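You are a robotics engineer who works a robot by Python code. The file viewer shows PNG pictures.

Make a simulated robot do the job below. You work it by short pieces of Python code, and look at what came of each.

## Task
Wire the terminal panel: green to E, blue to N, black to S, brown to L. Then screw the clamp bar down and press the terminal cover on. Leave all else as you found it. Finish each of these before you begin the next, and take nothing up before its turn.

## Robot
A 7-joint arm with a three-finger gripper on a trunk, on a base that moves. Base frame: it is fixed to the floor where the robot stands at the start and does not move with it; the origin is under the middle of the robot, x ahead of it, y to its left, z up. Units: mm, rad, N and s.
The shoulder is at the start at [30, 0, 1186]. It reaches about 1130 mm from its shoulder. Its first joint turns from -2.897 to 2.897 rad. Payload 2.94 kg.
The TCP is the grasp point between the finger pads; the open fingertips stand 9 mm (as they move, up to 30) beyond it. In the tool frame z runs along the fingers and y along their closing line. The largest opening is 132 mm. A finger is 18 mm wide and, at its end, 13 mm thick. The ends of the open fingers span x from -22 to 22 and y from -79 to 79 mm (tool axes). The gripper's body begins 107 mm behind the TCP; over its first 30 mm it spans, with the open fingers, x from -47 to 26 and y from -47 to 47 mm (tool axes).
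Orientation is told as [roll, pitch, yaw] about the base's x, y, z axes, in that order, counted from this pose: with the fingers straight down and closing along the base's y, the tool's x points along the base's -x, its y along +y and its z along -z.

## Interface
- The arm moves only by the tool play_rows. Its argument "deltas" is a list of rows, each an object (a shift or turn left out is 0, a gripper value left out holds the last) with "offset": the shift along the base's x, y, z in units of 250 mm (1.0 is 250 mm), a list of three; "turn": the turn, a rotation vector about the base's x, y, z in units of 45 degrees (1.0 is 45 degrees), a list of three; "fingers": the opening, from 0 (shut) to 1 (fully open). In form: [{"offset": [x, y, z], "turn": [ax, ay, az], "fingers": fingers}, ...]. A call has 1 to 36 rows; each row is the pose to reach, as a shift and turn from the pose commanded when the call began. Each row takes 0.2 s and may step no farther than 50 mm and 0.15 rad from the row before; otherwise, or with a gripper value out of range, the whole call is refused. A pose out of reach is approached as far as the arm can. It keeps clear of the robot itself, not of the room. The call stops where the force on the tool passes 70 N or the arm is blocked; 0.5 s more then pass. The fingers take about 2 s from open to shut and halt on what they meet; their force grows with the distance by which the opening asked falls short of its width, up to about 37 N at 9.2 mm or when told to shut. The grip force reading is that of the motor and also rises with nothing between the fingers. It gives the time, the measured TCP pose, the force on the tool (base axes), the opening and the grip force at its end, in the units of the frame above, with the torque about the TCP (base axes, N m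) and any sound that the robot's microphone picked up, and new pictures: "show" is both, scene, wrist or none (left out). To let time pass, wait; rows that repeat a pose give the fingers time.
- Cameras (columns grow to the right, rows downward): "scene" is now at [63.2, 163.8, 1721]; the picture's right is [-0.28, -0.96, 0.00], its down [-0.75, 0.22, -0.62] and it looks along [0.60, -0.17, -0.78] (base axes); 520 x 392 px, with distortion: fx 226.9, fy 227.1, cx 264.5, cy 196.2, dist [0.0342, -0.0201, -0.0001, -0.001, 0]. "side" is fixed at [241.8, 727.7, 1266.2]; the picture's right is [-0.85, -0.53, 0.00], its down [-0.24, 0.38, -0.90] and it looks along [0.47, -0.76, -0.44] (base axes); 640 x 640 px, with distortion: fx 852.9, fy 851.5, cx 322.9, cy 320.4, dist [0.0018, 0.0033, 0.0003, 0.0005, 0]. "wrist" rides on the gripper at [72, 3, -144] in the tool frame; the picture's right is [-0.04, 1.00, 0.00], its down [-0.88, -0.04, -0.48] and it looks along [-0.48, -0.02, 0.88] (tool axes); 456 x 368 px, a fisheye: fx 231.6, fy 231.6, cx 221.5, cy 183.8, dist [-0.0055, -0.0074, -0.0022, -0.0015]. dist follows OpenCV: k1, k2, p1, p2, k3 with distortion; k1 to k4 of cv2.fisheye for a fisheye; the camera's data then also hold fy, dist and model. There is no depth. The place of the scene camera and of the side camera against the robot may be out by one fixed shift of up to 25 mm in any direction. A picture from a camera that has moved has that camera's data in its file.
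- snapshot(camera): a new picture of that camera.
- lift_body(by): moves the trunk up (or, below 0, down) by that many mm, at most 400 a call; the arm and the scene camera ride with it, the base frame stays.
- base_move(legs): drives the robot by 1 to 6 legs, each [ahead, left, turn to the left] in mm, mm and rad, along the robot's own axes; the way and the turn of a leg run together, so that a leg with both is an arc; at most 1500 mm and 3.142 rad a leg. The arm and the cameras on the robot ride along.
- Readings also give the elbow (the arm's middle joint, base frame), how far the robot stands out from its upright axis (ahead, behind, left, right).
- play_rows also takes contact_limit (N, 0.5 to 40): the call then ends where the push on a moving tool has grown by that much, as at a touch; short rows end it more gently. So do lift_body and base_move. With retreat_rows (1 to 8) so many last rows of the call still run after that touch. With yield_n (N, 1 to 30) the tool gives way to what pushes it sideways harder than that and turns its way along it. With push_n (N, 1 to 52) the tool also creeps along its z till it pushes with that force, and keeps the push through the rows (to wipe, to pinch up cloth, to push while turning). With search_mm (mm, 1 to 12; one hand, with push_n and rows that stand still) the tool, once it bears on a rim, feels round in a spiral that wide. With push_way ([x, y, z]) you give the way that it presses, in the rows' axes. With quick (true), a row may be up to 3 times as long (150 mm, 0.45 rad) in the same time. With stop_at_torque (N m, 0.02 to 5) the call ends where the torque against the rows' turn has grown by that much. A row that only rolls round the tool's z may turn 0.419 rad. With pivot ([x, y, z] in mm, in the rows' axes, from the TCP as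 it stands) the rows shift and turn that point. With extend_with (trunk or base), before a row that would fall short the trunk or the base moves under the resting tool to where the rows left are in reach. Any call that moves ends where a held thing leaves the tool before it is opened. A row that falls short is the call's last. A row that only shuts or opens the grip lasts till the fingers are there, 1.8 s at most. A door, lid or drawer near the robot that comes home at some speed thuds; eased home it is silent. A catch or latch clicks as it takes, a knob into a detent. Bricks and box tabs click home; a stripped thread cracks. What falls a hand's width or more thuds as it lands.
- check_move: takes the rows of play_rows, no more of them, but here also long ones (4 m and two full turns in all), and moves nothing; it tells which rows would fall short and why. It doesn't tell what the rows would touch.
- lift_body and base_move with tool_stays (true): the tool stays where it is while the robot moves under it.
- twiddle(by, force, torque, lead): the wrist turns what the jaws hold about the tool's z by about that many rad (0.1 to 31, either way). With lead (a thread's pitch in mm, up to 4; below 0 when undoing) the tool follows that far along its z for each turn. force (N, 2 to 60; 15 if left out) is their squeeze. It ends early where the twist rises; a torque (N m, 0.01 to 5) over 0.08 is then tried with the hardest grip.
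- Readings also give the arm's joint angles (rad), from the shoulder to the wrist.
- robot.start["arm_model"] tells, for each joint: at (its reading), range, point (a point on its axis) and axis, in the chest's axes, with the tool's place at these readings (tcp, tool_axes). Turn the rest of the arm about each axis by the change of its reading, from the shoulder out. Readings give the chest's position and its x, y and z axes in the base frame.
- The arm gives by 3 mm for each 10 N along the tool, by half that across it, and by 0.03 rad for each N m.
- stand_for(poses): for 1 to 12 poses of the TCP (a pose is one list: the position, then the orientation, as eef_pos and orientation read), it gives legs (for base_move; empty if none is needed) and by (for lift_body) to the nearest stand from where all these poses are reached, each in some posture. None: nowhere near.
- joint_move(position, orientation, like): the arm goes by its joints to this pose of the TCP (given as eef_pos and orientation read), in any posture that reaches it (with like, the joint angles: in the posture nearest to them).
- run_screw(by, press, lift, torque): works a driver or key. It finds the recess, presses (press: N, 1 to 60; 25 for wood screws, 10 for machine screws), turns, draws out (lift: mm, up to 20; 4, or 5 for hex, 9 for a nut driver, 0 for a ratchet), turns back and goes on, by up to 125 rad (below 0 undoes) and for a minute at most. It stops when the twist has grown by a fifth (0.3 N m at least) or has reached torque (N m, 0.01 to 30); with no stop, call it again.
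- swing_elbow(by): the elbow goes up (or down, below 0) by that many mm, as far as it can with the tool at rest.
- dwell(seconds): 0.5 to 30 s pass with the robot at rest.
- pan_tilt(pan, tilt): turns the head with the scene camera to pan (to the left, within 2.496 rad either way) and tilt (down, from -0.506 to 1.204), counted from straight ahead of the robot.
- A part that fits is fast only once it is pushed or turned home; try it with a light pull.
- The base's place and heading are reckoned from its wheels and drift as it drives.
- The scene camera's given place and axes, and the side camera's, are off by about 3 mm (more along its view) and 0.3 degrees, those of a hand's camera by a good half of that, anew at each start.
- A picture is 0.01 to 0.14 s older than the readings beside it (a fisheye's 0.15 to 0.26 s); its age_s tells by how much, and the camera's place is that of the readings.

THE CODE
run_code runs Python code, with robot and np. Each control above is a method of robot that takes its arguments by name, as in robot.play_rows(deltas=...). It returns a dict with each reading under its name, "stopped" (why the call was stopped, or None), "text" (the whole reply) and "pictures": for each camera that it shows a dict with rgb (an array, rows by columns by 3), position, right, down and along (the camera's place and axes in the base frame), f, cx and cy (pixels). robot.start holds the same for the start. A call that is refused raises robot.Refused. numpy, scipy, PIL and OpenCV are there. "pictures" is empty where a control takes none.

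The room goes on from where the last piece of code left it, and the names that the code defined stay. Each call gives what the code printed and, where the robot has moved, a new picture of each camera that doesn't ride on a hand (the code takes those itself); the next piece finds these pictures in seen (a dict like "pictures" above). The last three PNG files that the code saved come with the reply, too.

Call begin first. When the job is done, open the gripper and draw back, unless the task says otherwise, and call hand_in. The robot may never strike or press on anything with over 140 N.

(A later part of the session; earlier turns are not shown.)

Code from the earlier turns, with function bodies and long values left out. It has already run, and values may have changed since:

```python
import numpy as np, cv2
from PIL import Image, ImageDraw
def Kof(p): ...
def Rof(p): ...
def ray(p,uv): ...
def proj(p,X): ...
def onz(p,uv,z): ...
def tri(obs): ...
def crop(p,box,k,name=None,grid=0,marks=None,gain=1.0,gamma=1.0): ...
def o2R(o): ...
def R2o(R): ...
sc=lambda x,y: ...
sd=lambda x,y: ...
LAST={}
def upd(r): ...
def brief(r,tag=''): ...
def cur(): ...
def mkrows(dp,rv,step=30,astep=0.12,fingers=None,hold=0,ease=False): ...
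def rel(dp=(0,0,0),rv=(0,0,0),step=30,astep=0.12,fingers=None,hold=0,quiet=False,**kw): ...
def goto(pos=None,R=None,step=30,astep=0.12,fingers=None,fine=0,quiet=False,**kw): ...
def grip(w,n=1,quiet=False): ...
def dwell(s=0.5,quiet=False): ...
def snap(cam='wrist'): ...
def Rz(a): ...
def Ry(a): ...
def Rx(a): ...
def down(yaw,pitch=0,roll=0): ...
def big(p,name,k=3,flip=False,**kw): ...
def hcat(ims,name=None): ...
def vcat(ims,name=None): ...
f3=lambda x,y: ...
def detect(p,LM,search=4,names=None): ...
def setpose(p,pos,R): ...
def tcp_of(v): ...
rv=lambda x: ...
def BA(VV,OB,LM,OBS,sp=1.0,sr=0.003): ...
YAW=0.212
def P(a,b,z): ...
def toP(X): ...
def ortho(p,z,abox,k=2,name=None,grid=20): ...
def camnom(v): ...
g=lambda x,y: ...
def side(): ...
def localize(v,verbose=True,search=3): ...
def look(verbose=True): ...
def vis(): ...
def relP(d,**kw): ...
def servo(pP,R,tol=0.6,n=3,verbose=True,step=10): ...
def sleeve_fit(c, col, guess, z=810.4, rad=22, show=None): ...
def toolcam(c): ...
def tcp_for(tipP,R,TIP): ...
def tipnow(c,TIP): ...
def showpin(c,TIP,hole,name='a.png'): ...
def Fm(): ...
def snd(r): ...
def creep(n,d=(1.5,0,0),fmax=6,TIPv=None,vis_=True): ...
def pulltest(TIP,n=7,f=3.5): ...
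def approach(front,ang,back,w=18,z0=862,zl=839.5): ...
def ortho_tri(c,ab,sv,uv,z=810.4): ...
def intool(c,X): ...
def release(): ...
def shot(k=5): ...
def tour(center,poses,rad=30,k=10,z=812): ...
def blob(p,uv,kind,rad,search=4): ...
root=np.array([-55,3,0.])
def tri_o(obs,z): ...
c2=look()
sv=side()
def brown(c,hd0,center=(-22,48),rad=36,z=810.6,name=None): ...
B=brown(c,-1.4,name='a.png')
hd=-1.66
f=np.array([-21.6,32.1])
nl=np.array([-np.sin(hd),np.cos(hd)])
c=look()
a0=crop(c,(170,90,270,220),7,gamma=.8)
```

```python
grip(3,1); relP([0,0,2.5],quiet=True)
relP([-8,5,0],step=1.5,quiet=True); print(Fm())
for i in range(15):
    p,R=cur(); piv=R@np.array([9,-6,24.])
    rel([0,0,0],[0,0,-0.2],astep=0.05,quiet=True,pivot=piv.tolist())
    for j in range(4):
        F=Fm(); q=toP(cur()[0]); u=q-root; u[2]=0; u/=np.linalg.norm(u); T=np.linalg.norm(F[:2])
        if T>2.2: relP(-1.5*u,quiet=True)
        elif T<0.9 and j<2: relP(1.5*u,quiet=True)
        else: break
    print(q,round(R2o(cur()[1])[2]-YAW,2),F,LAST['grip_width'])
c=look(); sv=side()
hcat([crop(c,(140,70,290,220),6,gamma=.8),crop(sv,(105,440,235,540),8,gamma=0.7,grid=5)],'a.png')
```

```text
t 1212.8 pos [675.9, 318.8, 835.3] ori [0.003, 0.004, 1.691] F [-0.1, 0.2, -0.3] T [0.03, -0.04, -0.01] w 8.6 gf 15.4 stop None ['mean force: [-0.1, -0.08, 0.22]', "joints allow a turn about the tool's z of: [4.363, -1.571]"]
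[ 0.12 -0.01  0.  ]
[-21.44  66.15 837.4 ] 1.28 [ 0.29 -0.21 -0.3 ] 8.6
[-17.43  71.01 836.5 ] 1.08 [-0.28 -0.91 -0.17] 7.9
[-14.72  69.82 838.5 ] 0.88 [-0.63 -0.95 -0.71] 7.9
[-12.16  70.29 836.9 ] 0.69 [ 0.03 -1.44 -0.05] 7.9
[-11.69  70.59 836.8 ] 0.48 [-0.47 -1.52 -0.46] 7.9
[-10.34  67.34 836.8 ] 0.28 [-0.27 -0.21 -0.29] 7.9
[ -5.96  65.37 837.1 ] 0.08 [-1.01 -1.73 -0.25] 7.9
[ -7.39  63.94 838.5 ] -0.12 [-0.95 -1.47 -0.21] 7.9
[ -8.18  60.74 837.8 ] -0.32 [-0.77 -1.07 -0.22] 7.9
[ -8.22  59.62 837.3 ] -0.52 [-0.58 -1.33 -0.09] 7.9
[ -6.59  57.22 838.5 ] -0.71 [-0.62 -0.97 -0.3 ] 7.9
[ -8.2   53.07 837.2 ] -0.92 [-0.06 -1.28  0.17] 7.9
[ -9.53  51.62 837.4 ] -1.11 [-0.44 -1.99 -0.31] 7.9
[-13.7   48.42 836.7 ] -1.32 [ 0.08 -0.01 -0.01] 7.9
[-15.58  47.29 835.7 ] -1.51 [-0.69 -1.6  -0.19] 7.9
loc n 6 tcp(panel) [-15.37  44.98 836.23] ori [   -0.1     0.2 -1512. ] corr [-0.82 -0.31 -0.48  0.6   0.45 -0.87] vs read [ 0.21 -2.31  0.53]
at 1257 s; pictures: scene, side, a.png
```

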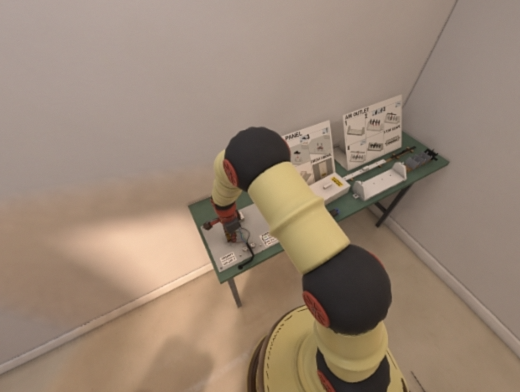

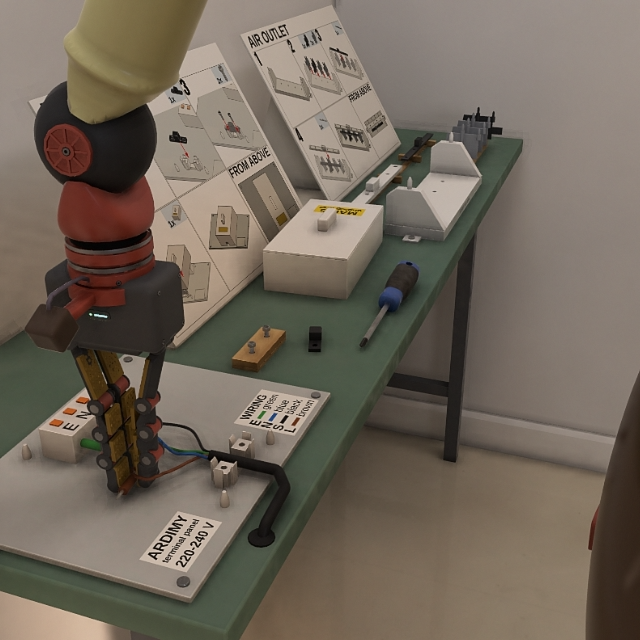

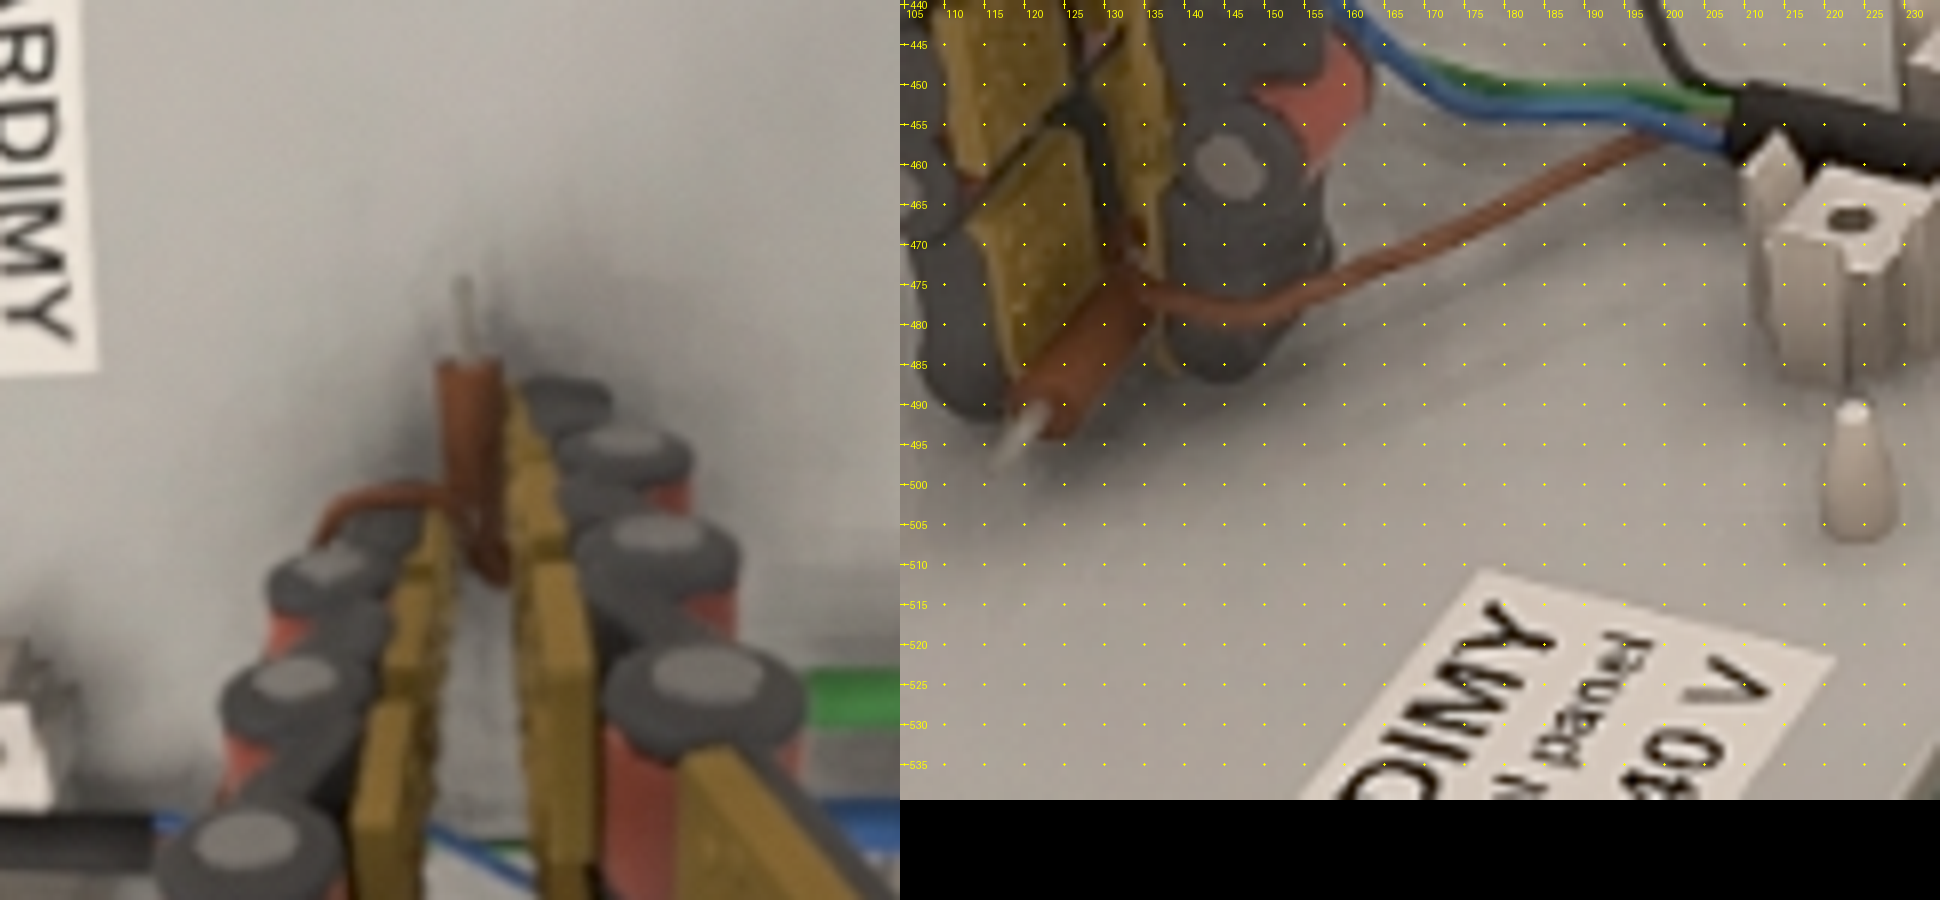

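```python
p,R=cur(); piv=P(-55,3,p[2])-p
rel([0,0,0],[0,0,0.27],astep=0.04,quiet=True,pivot=piv.tolist(),contact_limit=3); print(Fm(),toP(cur()[0]))
dwell(6,True)
relP([-0.8,-1.2,-1.0],quiet=True)
p,R=cur(); X_=R[:,0]; Y_=R[:,1]; up=np.array([0,0,1.])
def row(d,f=None,rvv=(0,0,0)):
    r_={'offset':(np.array(d)/250).tolist(),'turn':(np.array(rvv)/(np.pi/4)).tolist()}
    if f is not None: r_['fingers']=f/132.3
    return r_
rows=[row([0,0,0],24),row(3*Y_,24),row(5*Y_-4*X_,24),row(6*Y_-7*X_+6*up),row(6*Y_-7*X_+16*up),row(6*Y_-7*X_+26*up,40),row(0*Y_+8*X_+28*up,40),row(0*Y_+16*X_+28*up,40),row(0*Y_+16*X_+28*up,40)]
r=upd(robot.play_rows(deltas=rows)); brief(r)
c=look(); B=brown(c,1.9,center=(-30,55),name='a.png'); print(B,LAST['time_s'])
```

```text
[-0.43 -2.62 -0.78] [-28.35  54.95 836.8 ]
 t 1268.2 pos [659.1, 325.5, 865.1] ori [0.0, 0.0, -1.042] F [0.3, 0.1, -0.7] T [-0.01, -0.03, 0.01] w 40.1 gf 0.0 stop None ["joints allow a turn about the tool's z of: [1.571, -4.363]"]
loc n 2 tcp(panel) [-32.64  68.15 864.67] ori [   -2.2    -0.4 -1251.3] corr [-0.03 -0.24 -0.36  0.18  0.09 -0.41] vs read [-0.34 -1.25 -0.43]
(array([-19.49,  74.74]), np.float64(1.7364974669111093), np.float64(23.904208546734722)) 1268.2
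at 1268 s; pictures: scene, side, a.png
```

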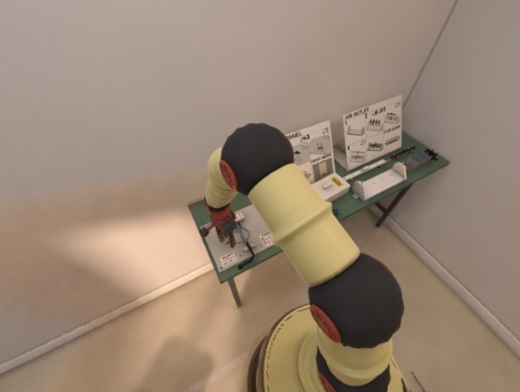

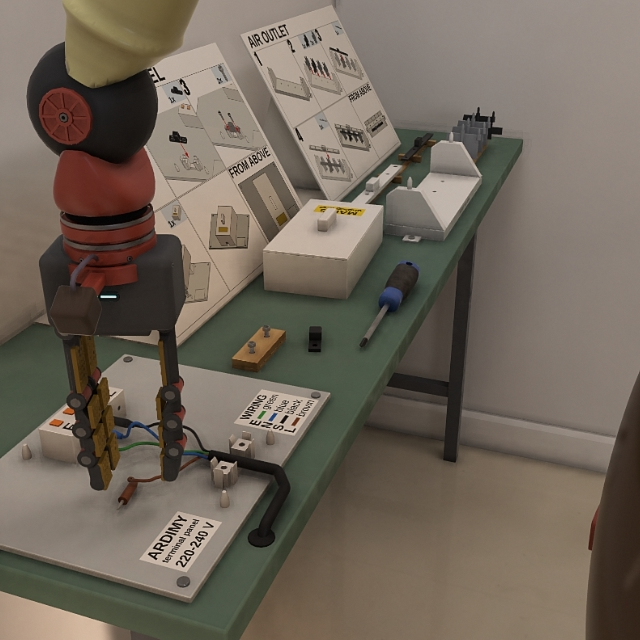

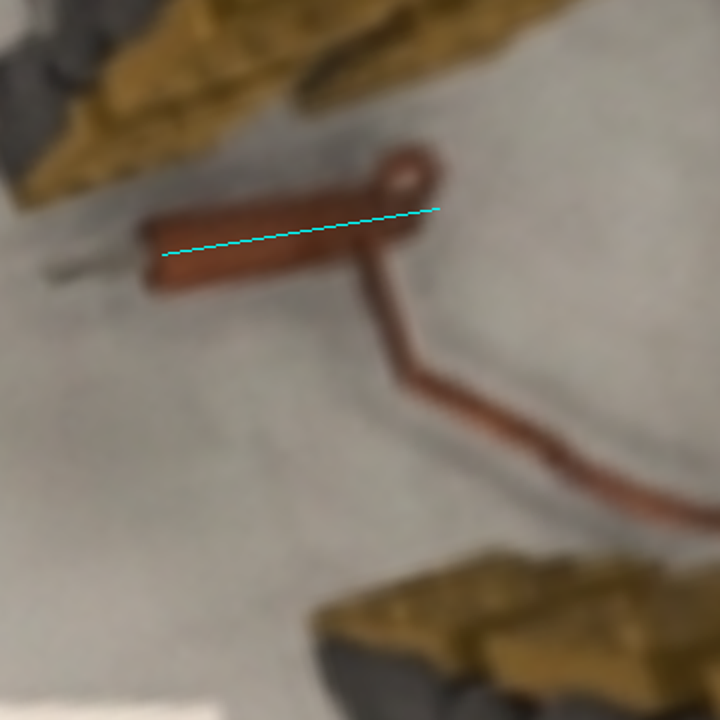

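```python
def quickgo(f,hd,z,back=3,w=24,flip=True):
    d=np.array([np.cos(hd),np.sin(hd)]); G=f-back*d
    return goto(P(G[0],G[1],z),down(YAW+hd-(np.pi if flip else 0)),step=10,astep=0.14,fingers=w/132.3,quiet=True)
quickgo(np.array([-19.6,76]),1.73,852); dwell(.5,True)
c=look(False); B=brown(c,1.8,center=(-25,62),name='a.png'); print(B)
f,hd,Ln=B
if Ln>18 and abs(hd-1.8)<0.5:
    quickgo(f+1.2*np.array([np.cos(hd),np.sin(hd)]),hd,841,w=20)
    r=relP([0,0,-8.5],step=1.5,contact_limit=3,quiet=True)
    c=look(); a0=crop(c,(170,90,270,220),7,gamma=.8)
    grip(0,1); c=look(); hcat([a0,crop(c,(170,90,270,220),7,gamma=.8)],'b.png')
```

```text
(array([-13.27,  71.82]), np.float64(1.5575694215444023), np.float64(23.62174334327077))
 t 1275.8 pos [676.4, 330.4, 834.4] ori [-0.001, -0.002, -1.372] F [0.2, 0.2, 0.7] T [-0.01, -0.02, -0.01] w 19.6 gf 0.3 stop stopped in row 6: the force on the tool changed by as much as was asked; the commanded pose now lies on the row's line, as far along as the tool got ["joints allow a turn about the tool's z of: [1.222, -4.712]", "stopped in row 6: the force on the tool changed by as much as was asked; the commanded pose now lies on the row's line, as far along as the tool got"]
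loc n 6 tcp(panel) [-14.64  68.5  834.75] ori [   -0.9     0.9 -1581.4] corr [ 0.7  -0.05 -0.26  1.5  -0.84 -0.24] vs read [-0.29 -2.05  0.35]
 t 1277.2 pos [677.4, 330.1, 835.2] ori [-0.003, -0.004, -1.372] F [1.0, 0.0, -0.2] T [0.02, 0.01, 0.0] w 8.3 gf 36.7 stop None ['mean force: [-0.35, 0.06, -0.25]', "joints allow a turn about the tool's z of: [1.222, -4.712]"]
loc n 5 tcp(panel) [-13.99  68.34 834.78] ori [   -2.9    -3.2 -1583.4] corr [ 0.6   0.04 -0.93  1.23 -0.23  0.12] vs read [-0.55 -1.71 -0.42]
at 1277 s; pictures: scene, side, a.png, b.png
```

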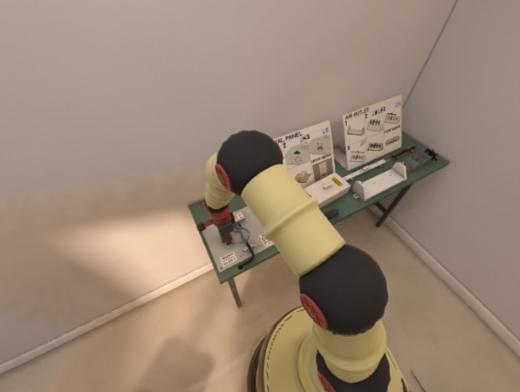

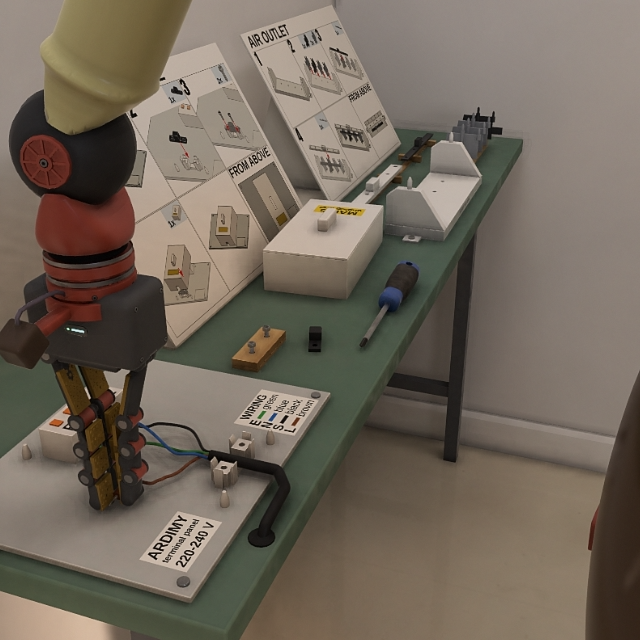

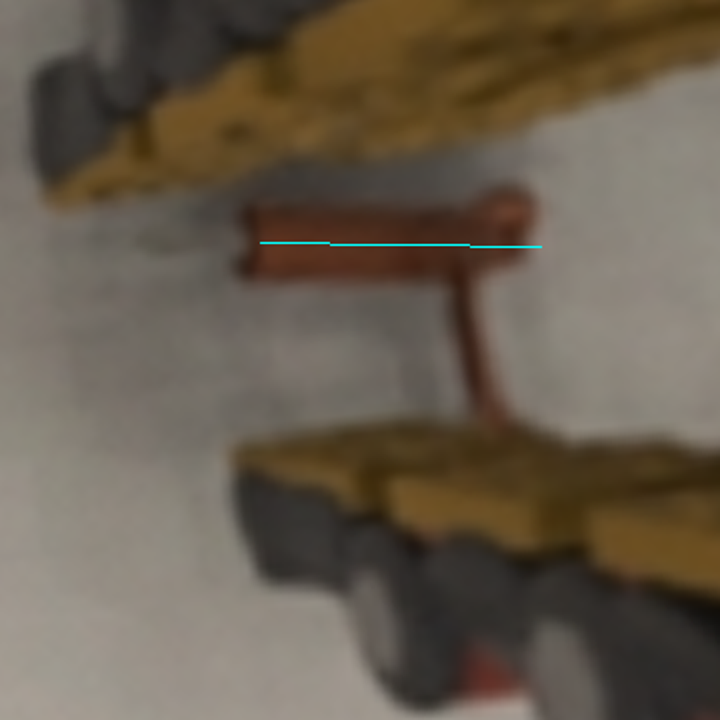

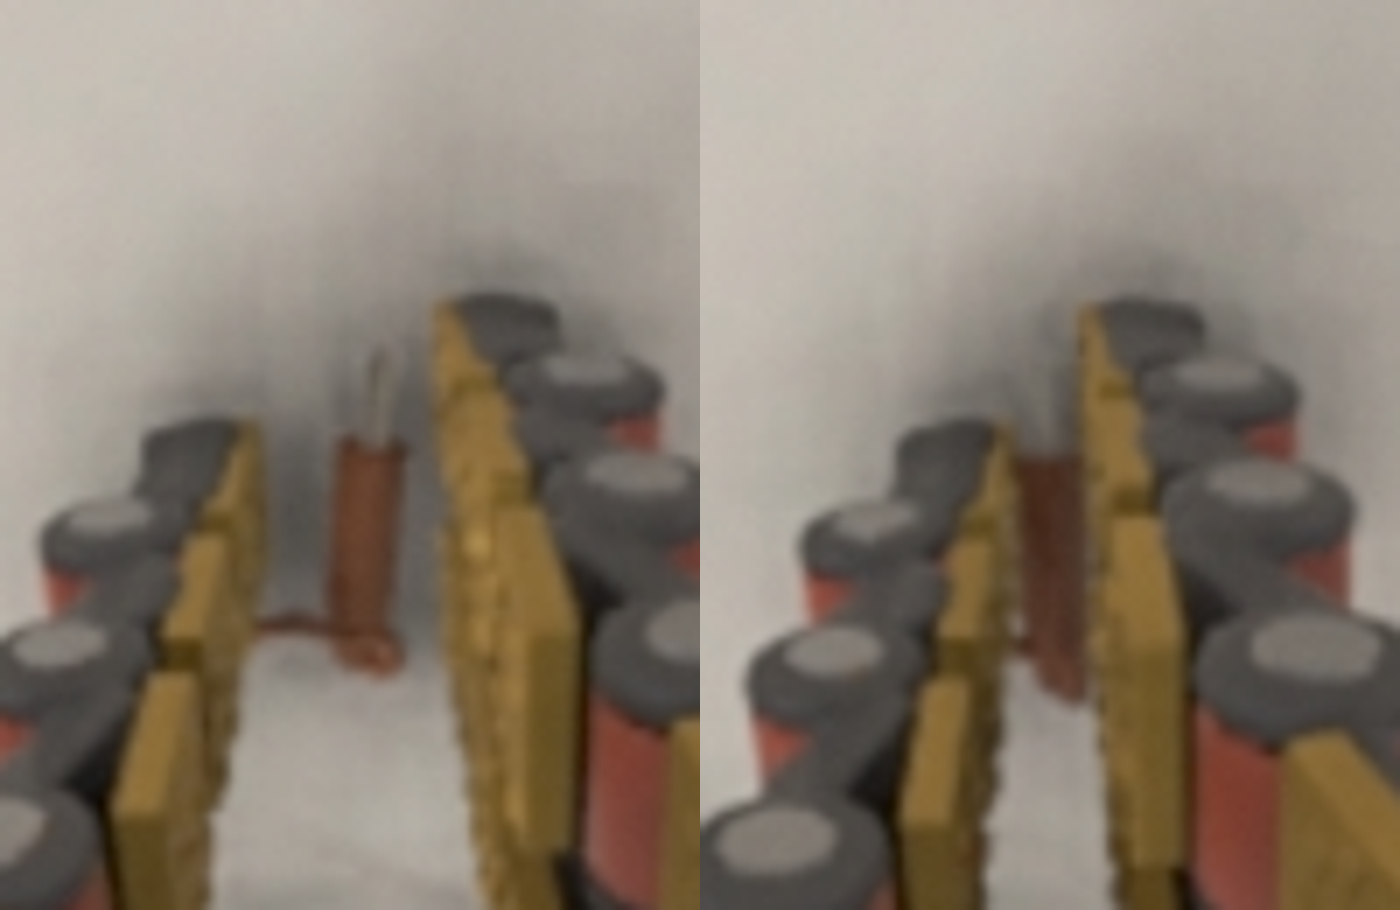

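```python
relP([0,0,4],quiet=True)
rel(Rz(YAW)@np.array([2,10,0.]),[0,0,-0.5],step=2,astep=0.06,contact_limit=3,quiet=True); print(Fm(),toP(cur()[0]))
def pullout(fmax,n=25,stepmm=1.5):
    for i in range(n):
        q=toP(cur()[0]); u=q-root; u[2]=0; u/=np.linalg.norm(u)
        relP(stepmm*u,quiet=True); F=Fm(); q=toP(cur()[0]); print(round(np.linalg.norm((q-root)[:2]),1),round(np.linalg.norm(F),1),end=' | ')
        if np.linalg.norm(F)>fmax: break
    print(q,LAST['grip_width'])
pullout(3.0)
c=look(); sv=side()
hcat([crop(c,(170,110,270,240),7,gamma=.8),crop(sv,(70,440,215,540),8,gamma=0.7,grid=10)],'a.png')
```

```text
[-0.41 -0.18  0.07] [-12.81  79.63 838.8 ]
88.5 0.4 | 88.2 0.5 | 90.6 0.4 | 93.3 0.5 | 94.9 0.7 | 95.9 0.8 | 97.2 0.6 | 100.6 0.4 | 101.9 0.4 | 103.6 1.4 | 104.7 0.5 | 104.6 1.4 | 106.9 1.7 | 107.6 1.6 | 108.9 2.2 | 108.9 2.2 | 109.8 3.6 | [ -1.33  98.75 838.1 ] 7.8
loc n 7 tcp(panel) [ -1.07  98.59 837.4 ] ori [   -6.4    -1.6 -2083.6] corr [ 2.02  0.79  0.11 -0.16  0.63  0.61] vs read [ 0.26 -0.16 -0.7 ]
at 1302 s; pictures: scene, side, a.png
```

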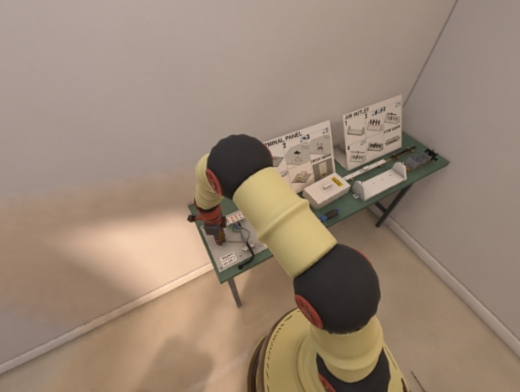

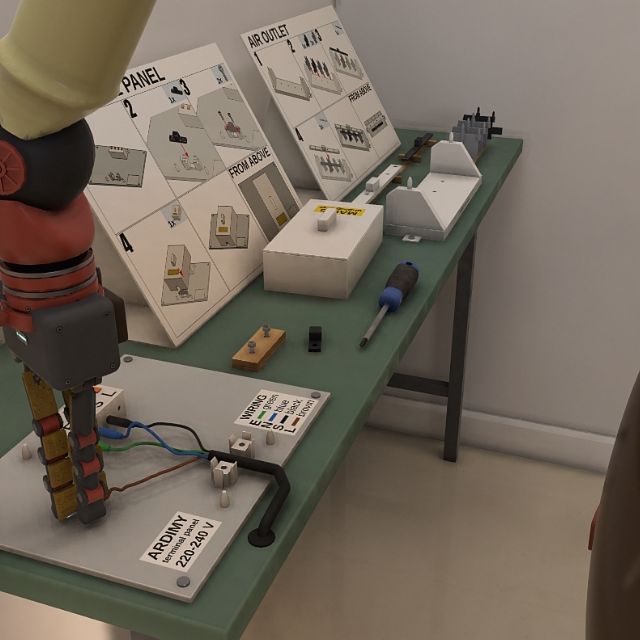

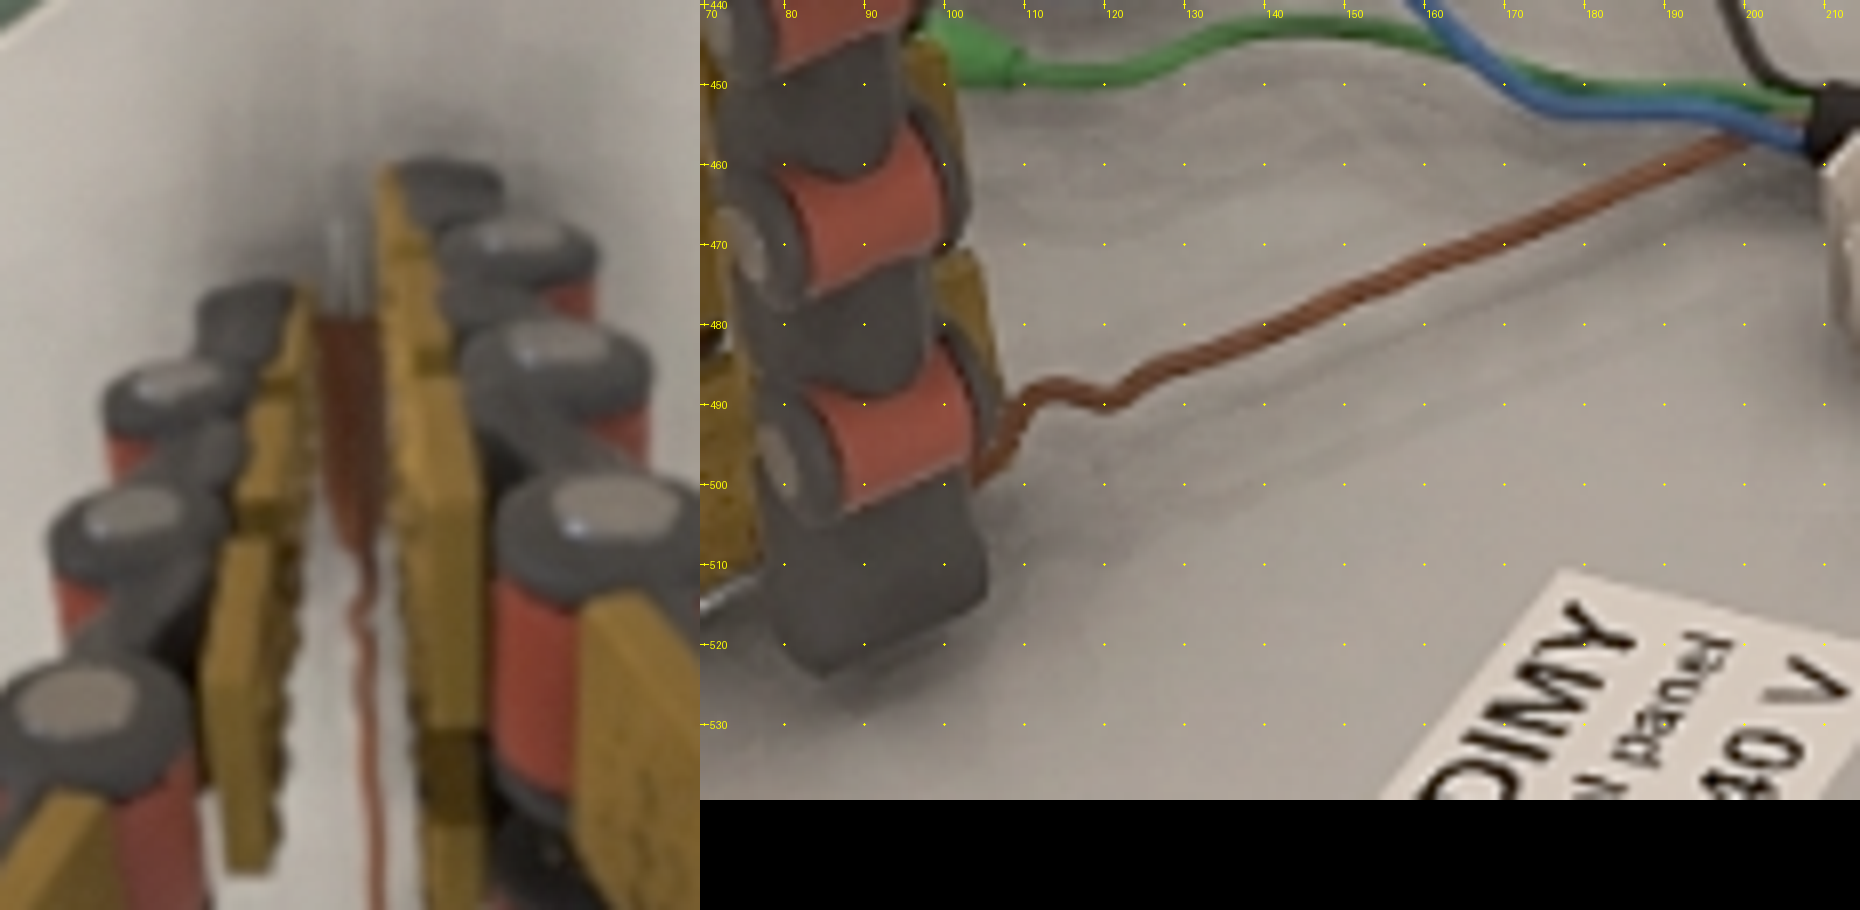

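```python
pullout(5.5,n=8,stepmm=1.0); dwell(6,True); print(Fm())
sv=side(); a=crop(sv,(70,440,215,540),6,gamma=0.7,grid=10)
q=toP(cur()[0]); u=q-root; u[2]=0; u/=np.linalg.norm(u)
for i in range(10):
    relP(-1.5*u,quiet=True); F=Fm(); print(round(np.linalg.norm((toP(cur()[0])-root)[:2]),1),round(F@u,1),end=' | ')
    if F@u>-0.35: break
c=look()
relP([0,0,835.0-toP(c['T'][0])[2]],step=1,quiet=True,contact_limit=3)
grip(26,1); relP([0,0,26],step=4,quiet=True); grip(44,1,True); dwell(3,True)
c=look(); sv=side()
hcat([a,crop(sv,(70,440,215,540),6,gamma=0.7,grid=10)],'a.png'); ortho(c,810.6,(-60,30,0,120),8,'b.png',grid=10)
```

```text
111.9 3.8 | 111.8 3.5 | 114.0 4.6 | 114.8 5.0 | 116.0 6.0 | [  1.59 104.25 838.  ] 7.8
[-2.94 -5.25 -0.28]
115.7 -5.5 | 114.1 -3.4 | 113.7 -2.0 | 113.5 -1.8 | 111.4 0.2 | loc n 7 tcp(panel) [ -1.78  98.97 837.23] ori [   -6.1     0.7 -2083.2] corr [-0.23  0.63  0.01 -0.24  0.43 -0.15] vs read [-1.72 -0.93 -1.47]
 t 1320.9 pos [682.1, 362.5, 836.1] ori [0.002, -0.002, -1.87] F [-0.1, 0.6, 0.0] T [0.01, -0.01, -0.04] w 25.5 gf 0.1 stop None ['mean force: [0.03, -0.18, 0.04]', "joints allow a turn about the tool's z of: [0.698, -5.236]"]
loc n 11 tcp(panel) [ -2.32  98.43 861.96] ori [    0.1     0.8 -2082.5] corr [ 0.74 -0.97 -0.58  0.44  0.36  1.09] vs read [-1.01 -0.41  0.36]
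at 1327 s; pictures: scene, side, a.png, b.png
```

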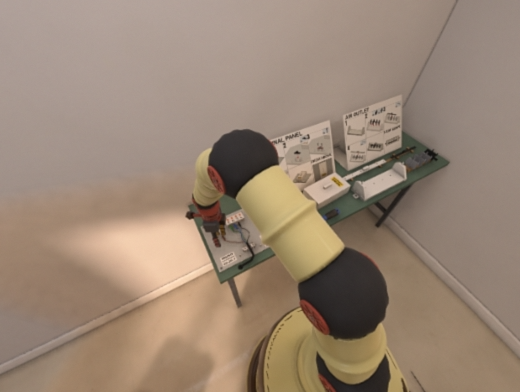

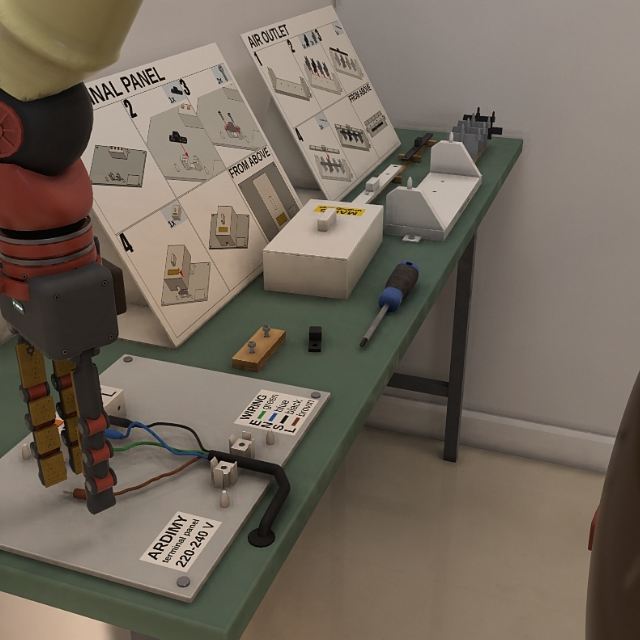

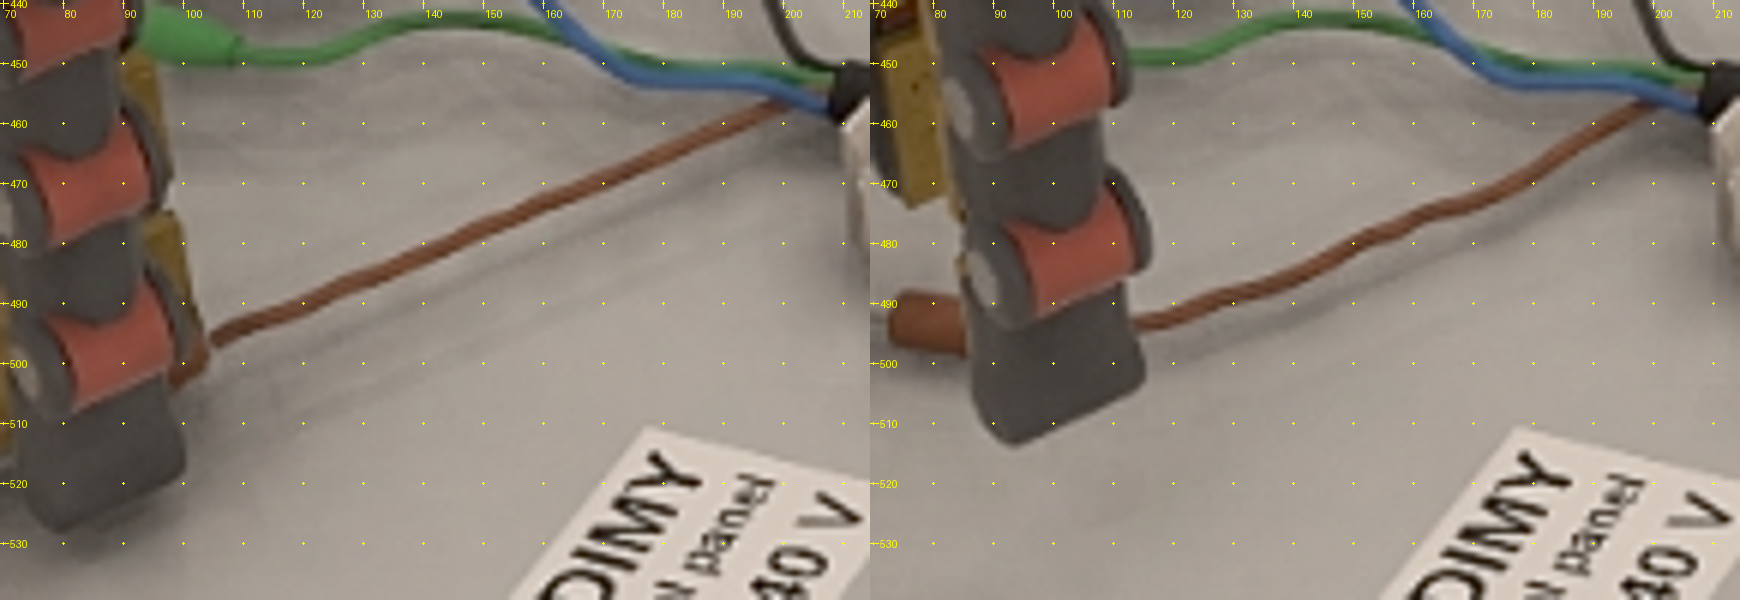

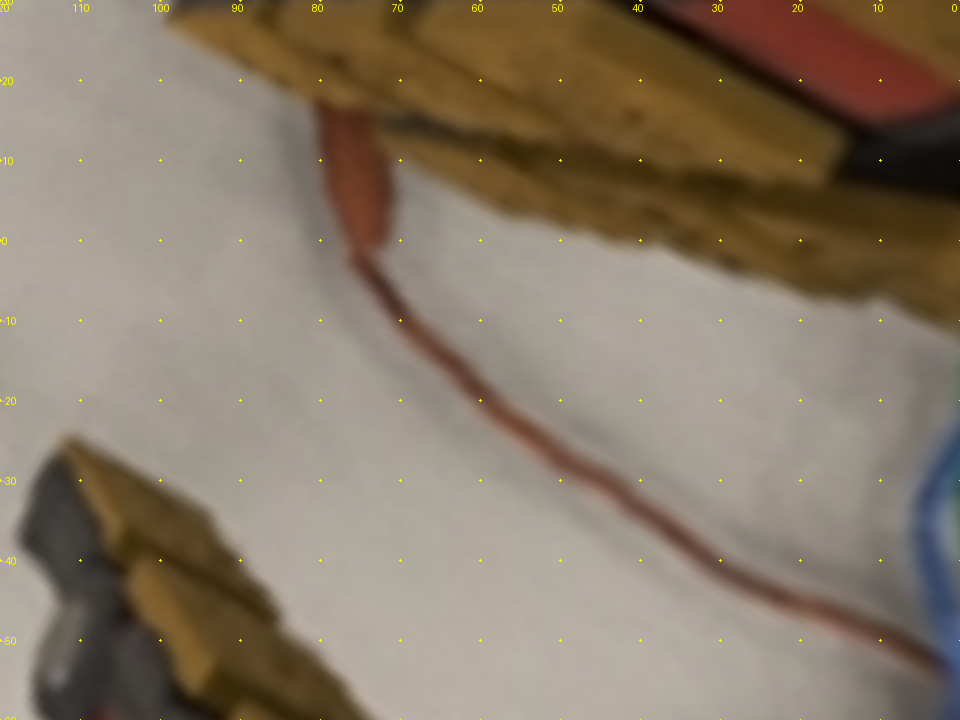

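```python
goto(P(5,76,866),down(YAW+0.15),quiet=True); dwell(8,True)
c=look(); B=brown(c,0.15,center=(10,76)); print(B); sv=side()
hcat([ortho(c,810.6,(-25,45,45,105),10,grid=5),crop(sv,(50,465,130,520),12,gamma=0.7,grid=5)],'a.png')
```

```text
loc n 11 tcp(panel) [  5.8   75.96 865.67] ori [ -4.9  13.5 143. ] corr [-0.99  0.53 -0.3  -0.51  0.56 -0.04] vs read [-0.03  0.03  0.27]
(array([21.58, 76.07]), np.float64(-0.09519827189953498), np.float64(25.47509955747683))
at 1343 s; pictures: scene, side, a.png
```

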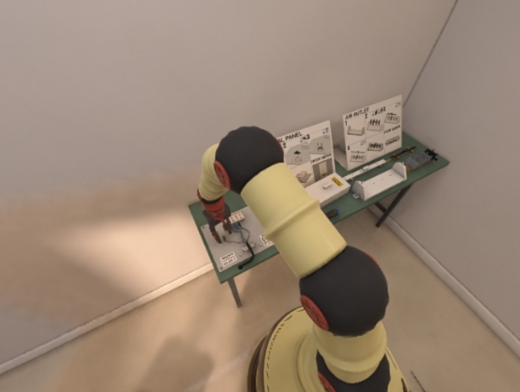

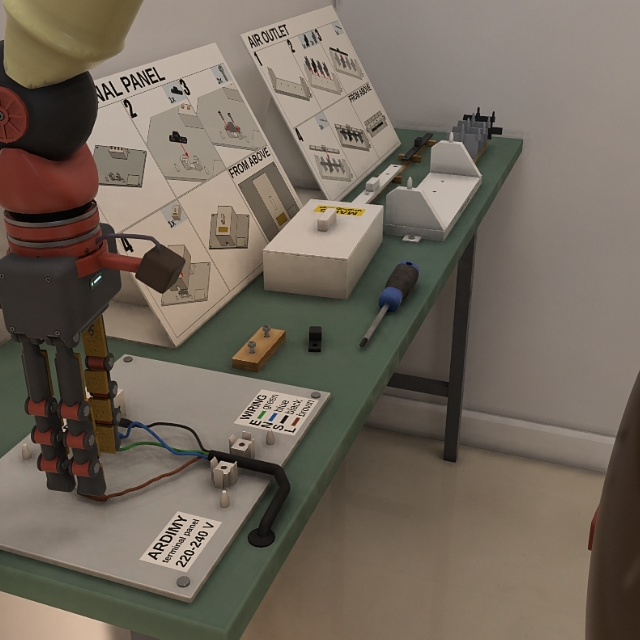

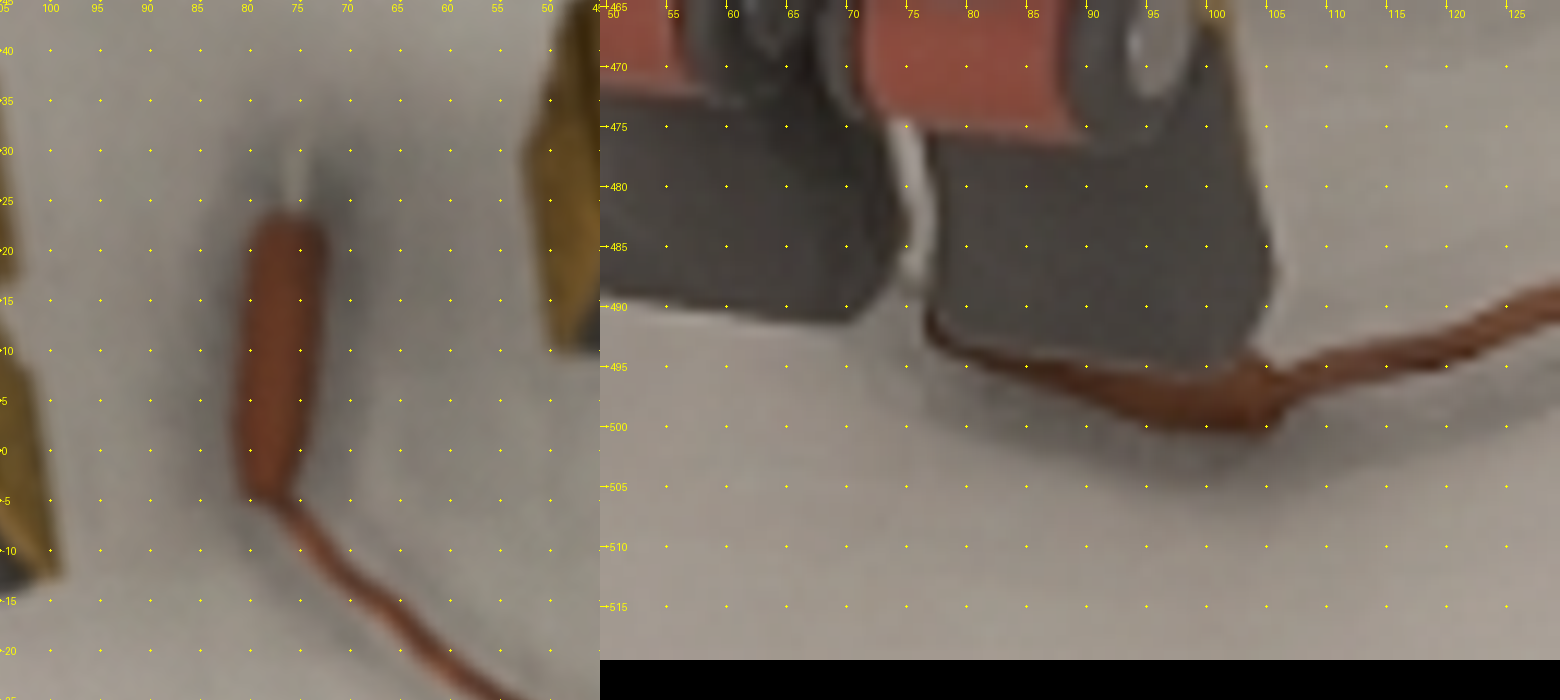

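```python
c=approach((22.2,76.0),-0.1,22.5,w=18,z0=858,zl=842)
B=brown(c,-0.1,center=(10,76)); print(B)
f,hd,_=B; p,R=c['T']; e=intool(c,P(f[0]+0.6,f[1],810.6)); print(e)
rel(R@np.array([e[0]+22.5,e[1]-0.3,0]),[0,0,np.clip(hd+0.1,-0.15,0.15)],quiet=True)
r=relP([0,0,-10],step=1,contact_limit=3); dwell(.5)
c=look(); a0=crop(c,(180,110,260,220),7,gamma=.7)
grip(0,1); dwell(.5,True); cg=look(); a1=crop(cg,(180,110,260,220),7,gamma=.7)
relP([-1,-2,12],step=3,quiet=True); dwell(.5); c=look()
hcat([a0,a1,crop(c,(180,110,260,220),7,gamma=.7)],'a.png')
```

```text
servo n 11 at [  0.17  77.76 858.77] err [ 0.39 -0.19  0.77] rot err [-1.8 -2.7  1.7] iters 1
servo n 11 at [  0.05  77.8  842.41] err [ 0.27 -0.14  0.41] rot err [-1.3 -5.   1.6] iters 2
(array([ 45. , 111.2]), np.float64(0.8753829488665451), np.float64(14.084917962255199))
[-42.08  37.78  31.68]
 t 1359.3 pos [704.7, 380.3, 835.5] ori [-0.005, 0.0, 0.263] F [-0.2, 0.3, 0.6] T [-0.02, -0.02, -0.01] w 17.8 gf 0.1 stop stopped in row 9: the force on the tool changed by as much as was asked; the commanded pose now lies on the row's line, as far along as the tool got ["joints allow a turn about the tool's z of: [2.793, -3.142]", "stopped in row 9: the force on the tool changed by as much as was asked; the commanded pose now lies on the row's line, as far along as the tool got"]
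 t 1359.9 pos [704.7, 380.3, 835.5] ori [-0.005, 0.0, 0.263] F [-0.1, 1.0, 0.2] T [-0.01, 0.02, 0.01] w 17.8 gf 0.0 stop None ['mean force: [0.32, -0.14, 0.18]']
loc n 10 tcp(panel) [ 24.08 113.12 834.91] ori [-5.2  2.  51.6] corr [-1.17 -0.09 -0.63 -0.31  1.19  0.71] vs read [ 0.26 -0.26 -0.59]
 t 1360.9 pos [704.5, 380.5, 835.7] ori [-0.005, 0.001, 0.263] F [-0.2, -0.6, -0.1] T [0.0, 0.01, 0.01] w 0.0 gf 14.4 stop None ['mean force: [-0.05, -0.13, -0.23]', "joints allow a turn about the tool's z of: [2.793, -3.142]"]
loc n 10 tcp(panel) [ 23.86 113.4  835.01] ori [-6.2  3.2 51.7] corr [-1.2  -0.01 -0.64 -0.58  1.05  1.  ] vs read [ 0.2  -0.22 -0.69]
 t 1363.7 pos [703.6, 379.2, 848.0] ori [-0.005, 0.001, 0.263] F [-0.9, -0.8, 0.5] T [-0.01, -0.01, 0.01] w 0.0 gf 30.9 stop None ['mean force: [0.19, 0.0, 0.09]']
loc n 10 tcp(panel) [ 22.21 110.99 847.27] ori [-7.3  2.8 51.3] corr [0.29 1.44 1.05 0.13 0.37 2.13] vs read [-0.3  -1.55 -0.73]
at 1364 s; pictures: scene, side, a.png
```

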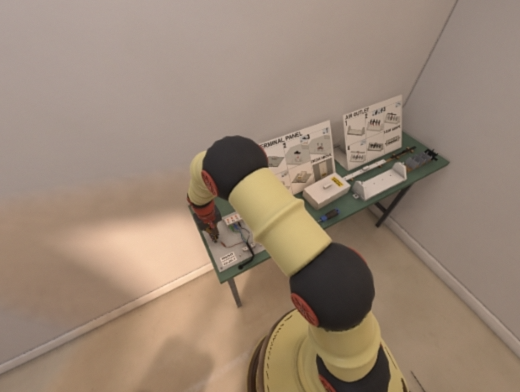

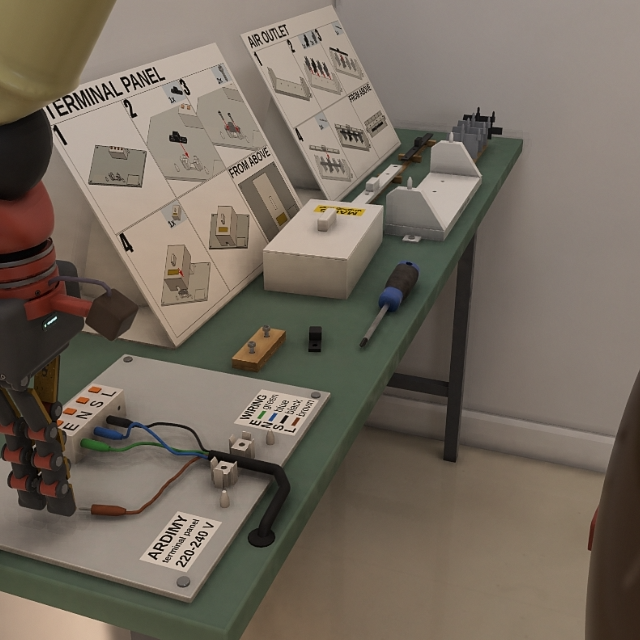

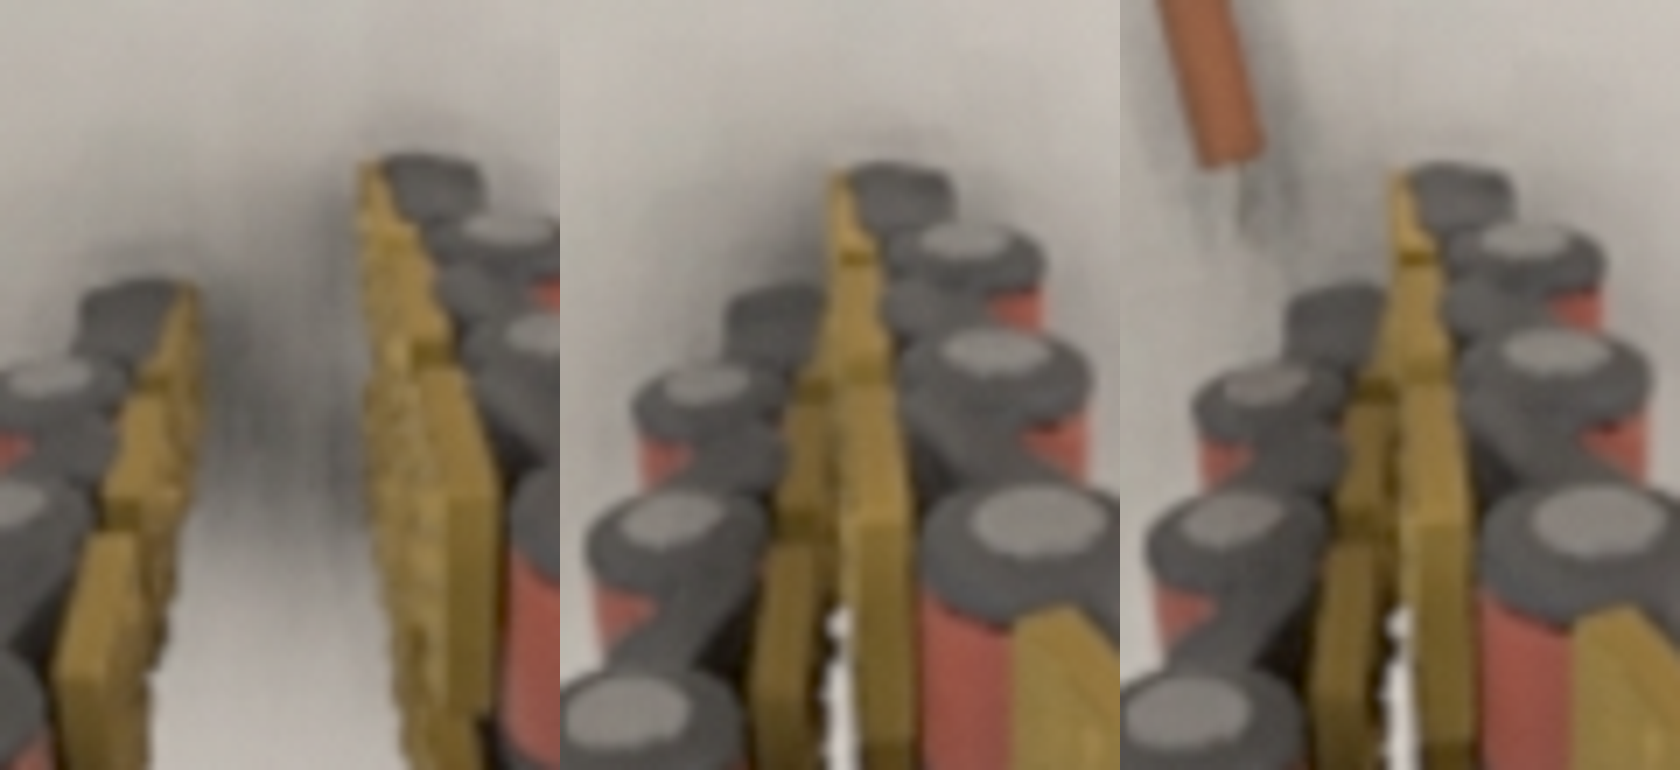

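```python
relP([0,0,16],quiet=True); grip(50,1,True)
goto(P(-12,92,864),down(YAW+0.3),quiet=True); dwell(10,True)
c=look(); B=brown(c,0.3,center=(-12,92),rad=24); print(B)
ortho(c,810.6,(-50,25,55,125),11,'a.png',grid=5)
```

```text
loc n 13 tcp(panel) [-10.07  91.46 863.95] ori [ -2.5   6.9 298.6] corr [-0.13  0.15  0.85  0.58  0.59  0.36] vs read [ 0.41  0.05 -0.65]
None
at 1380 s; pictures: scene, side, a.png
```

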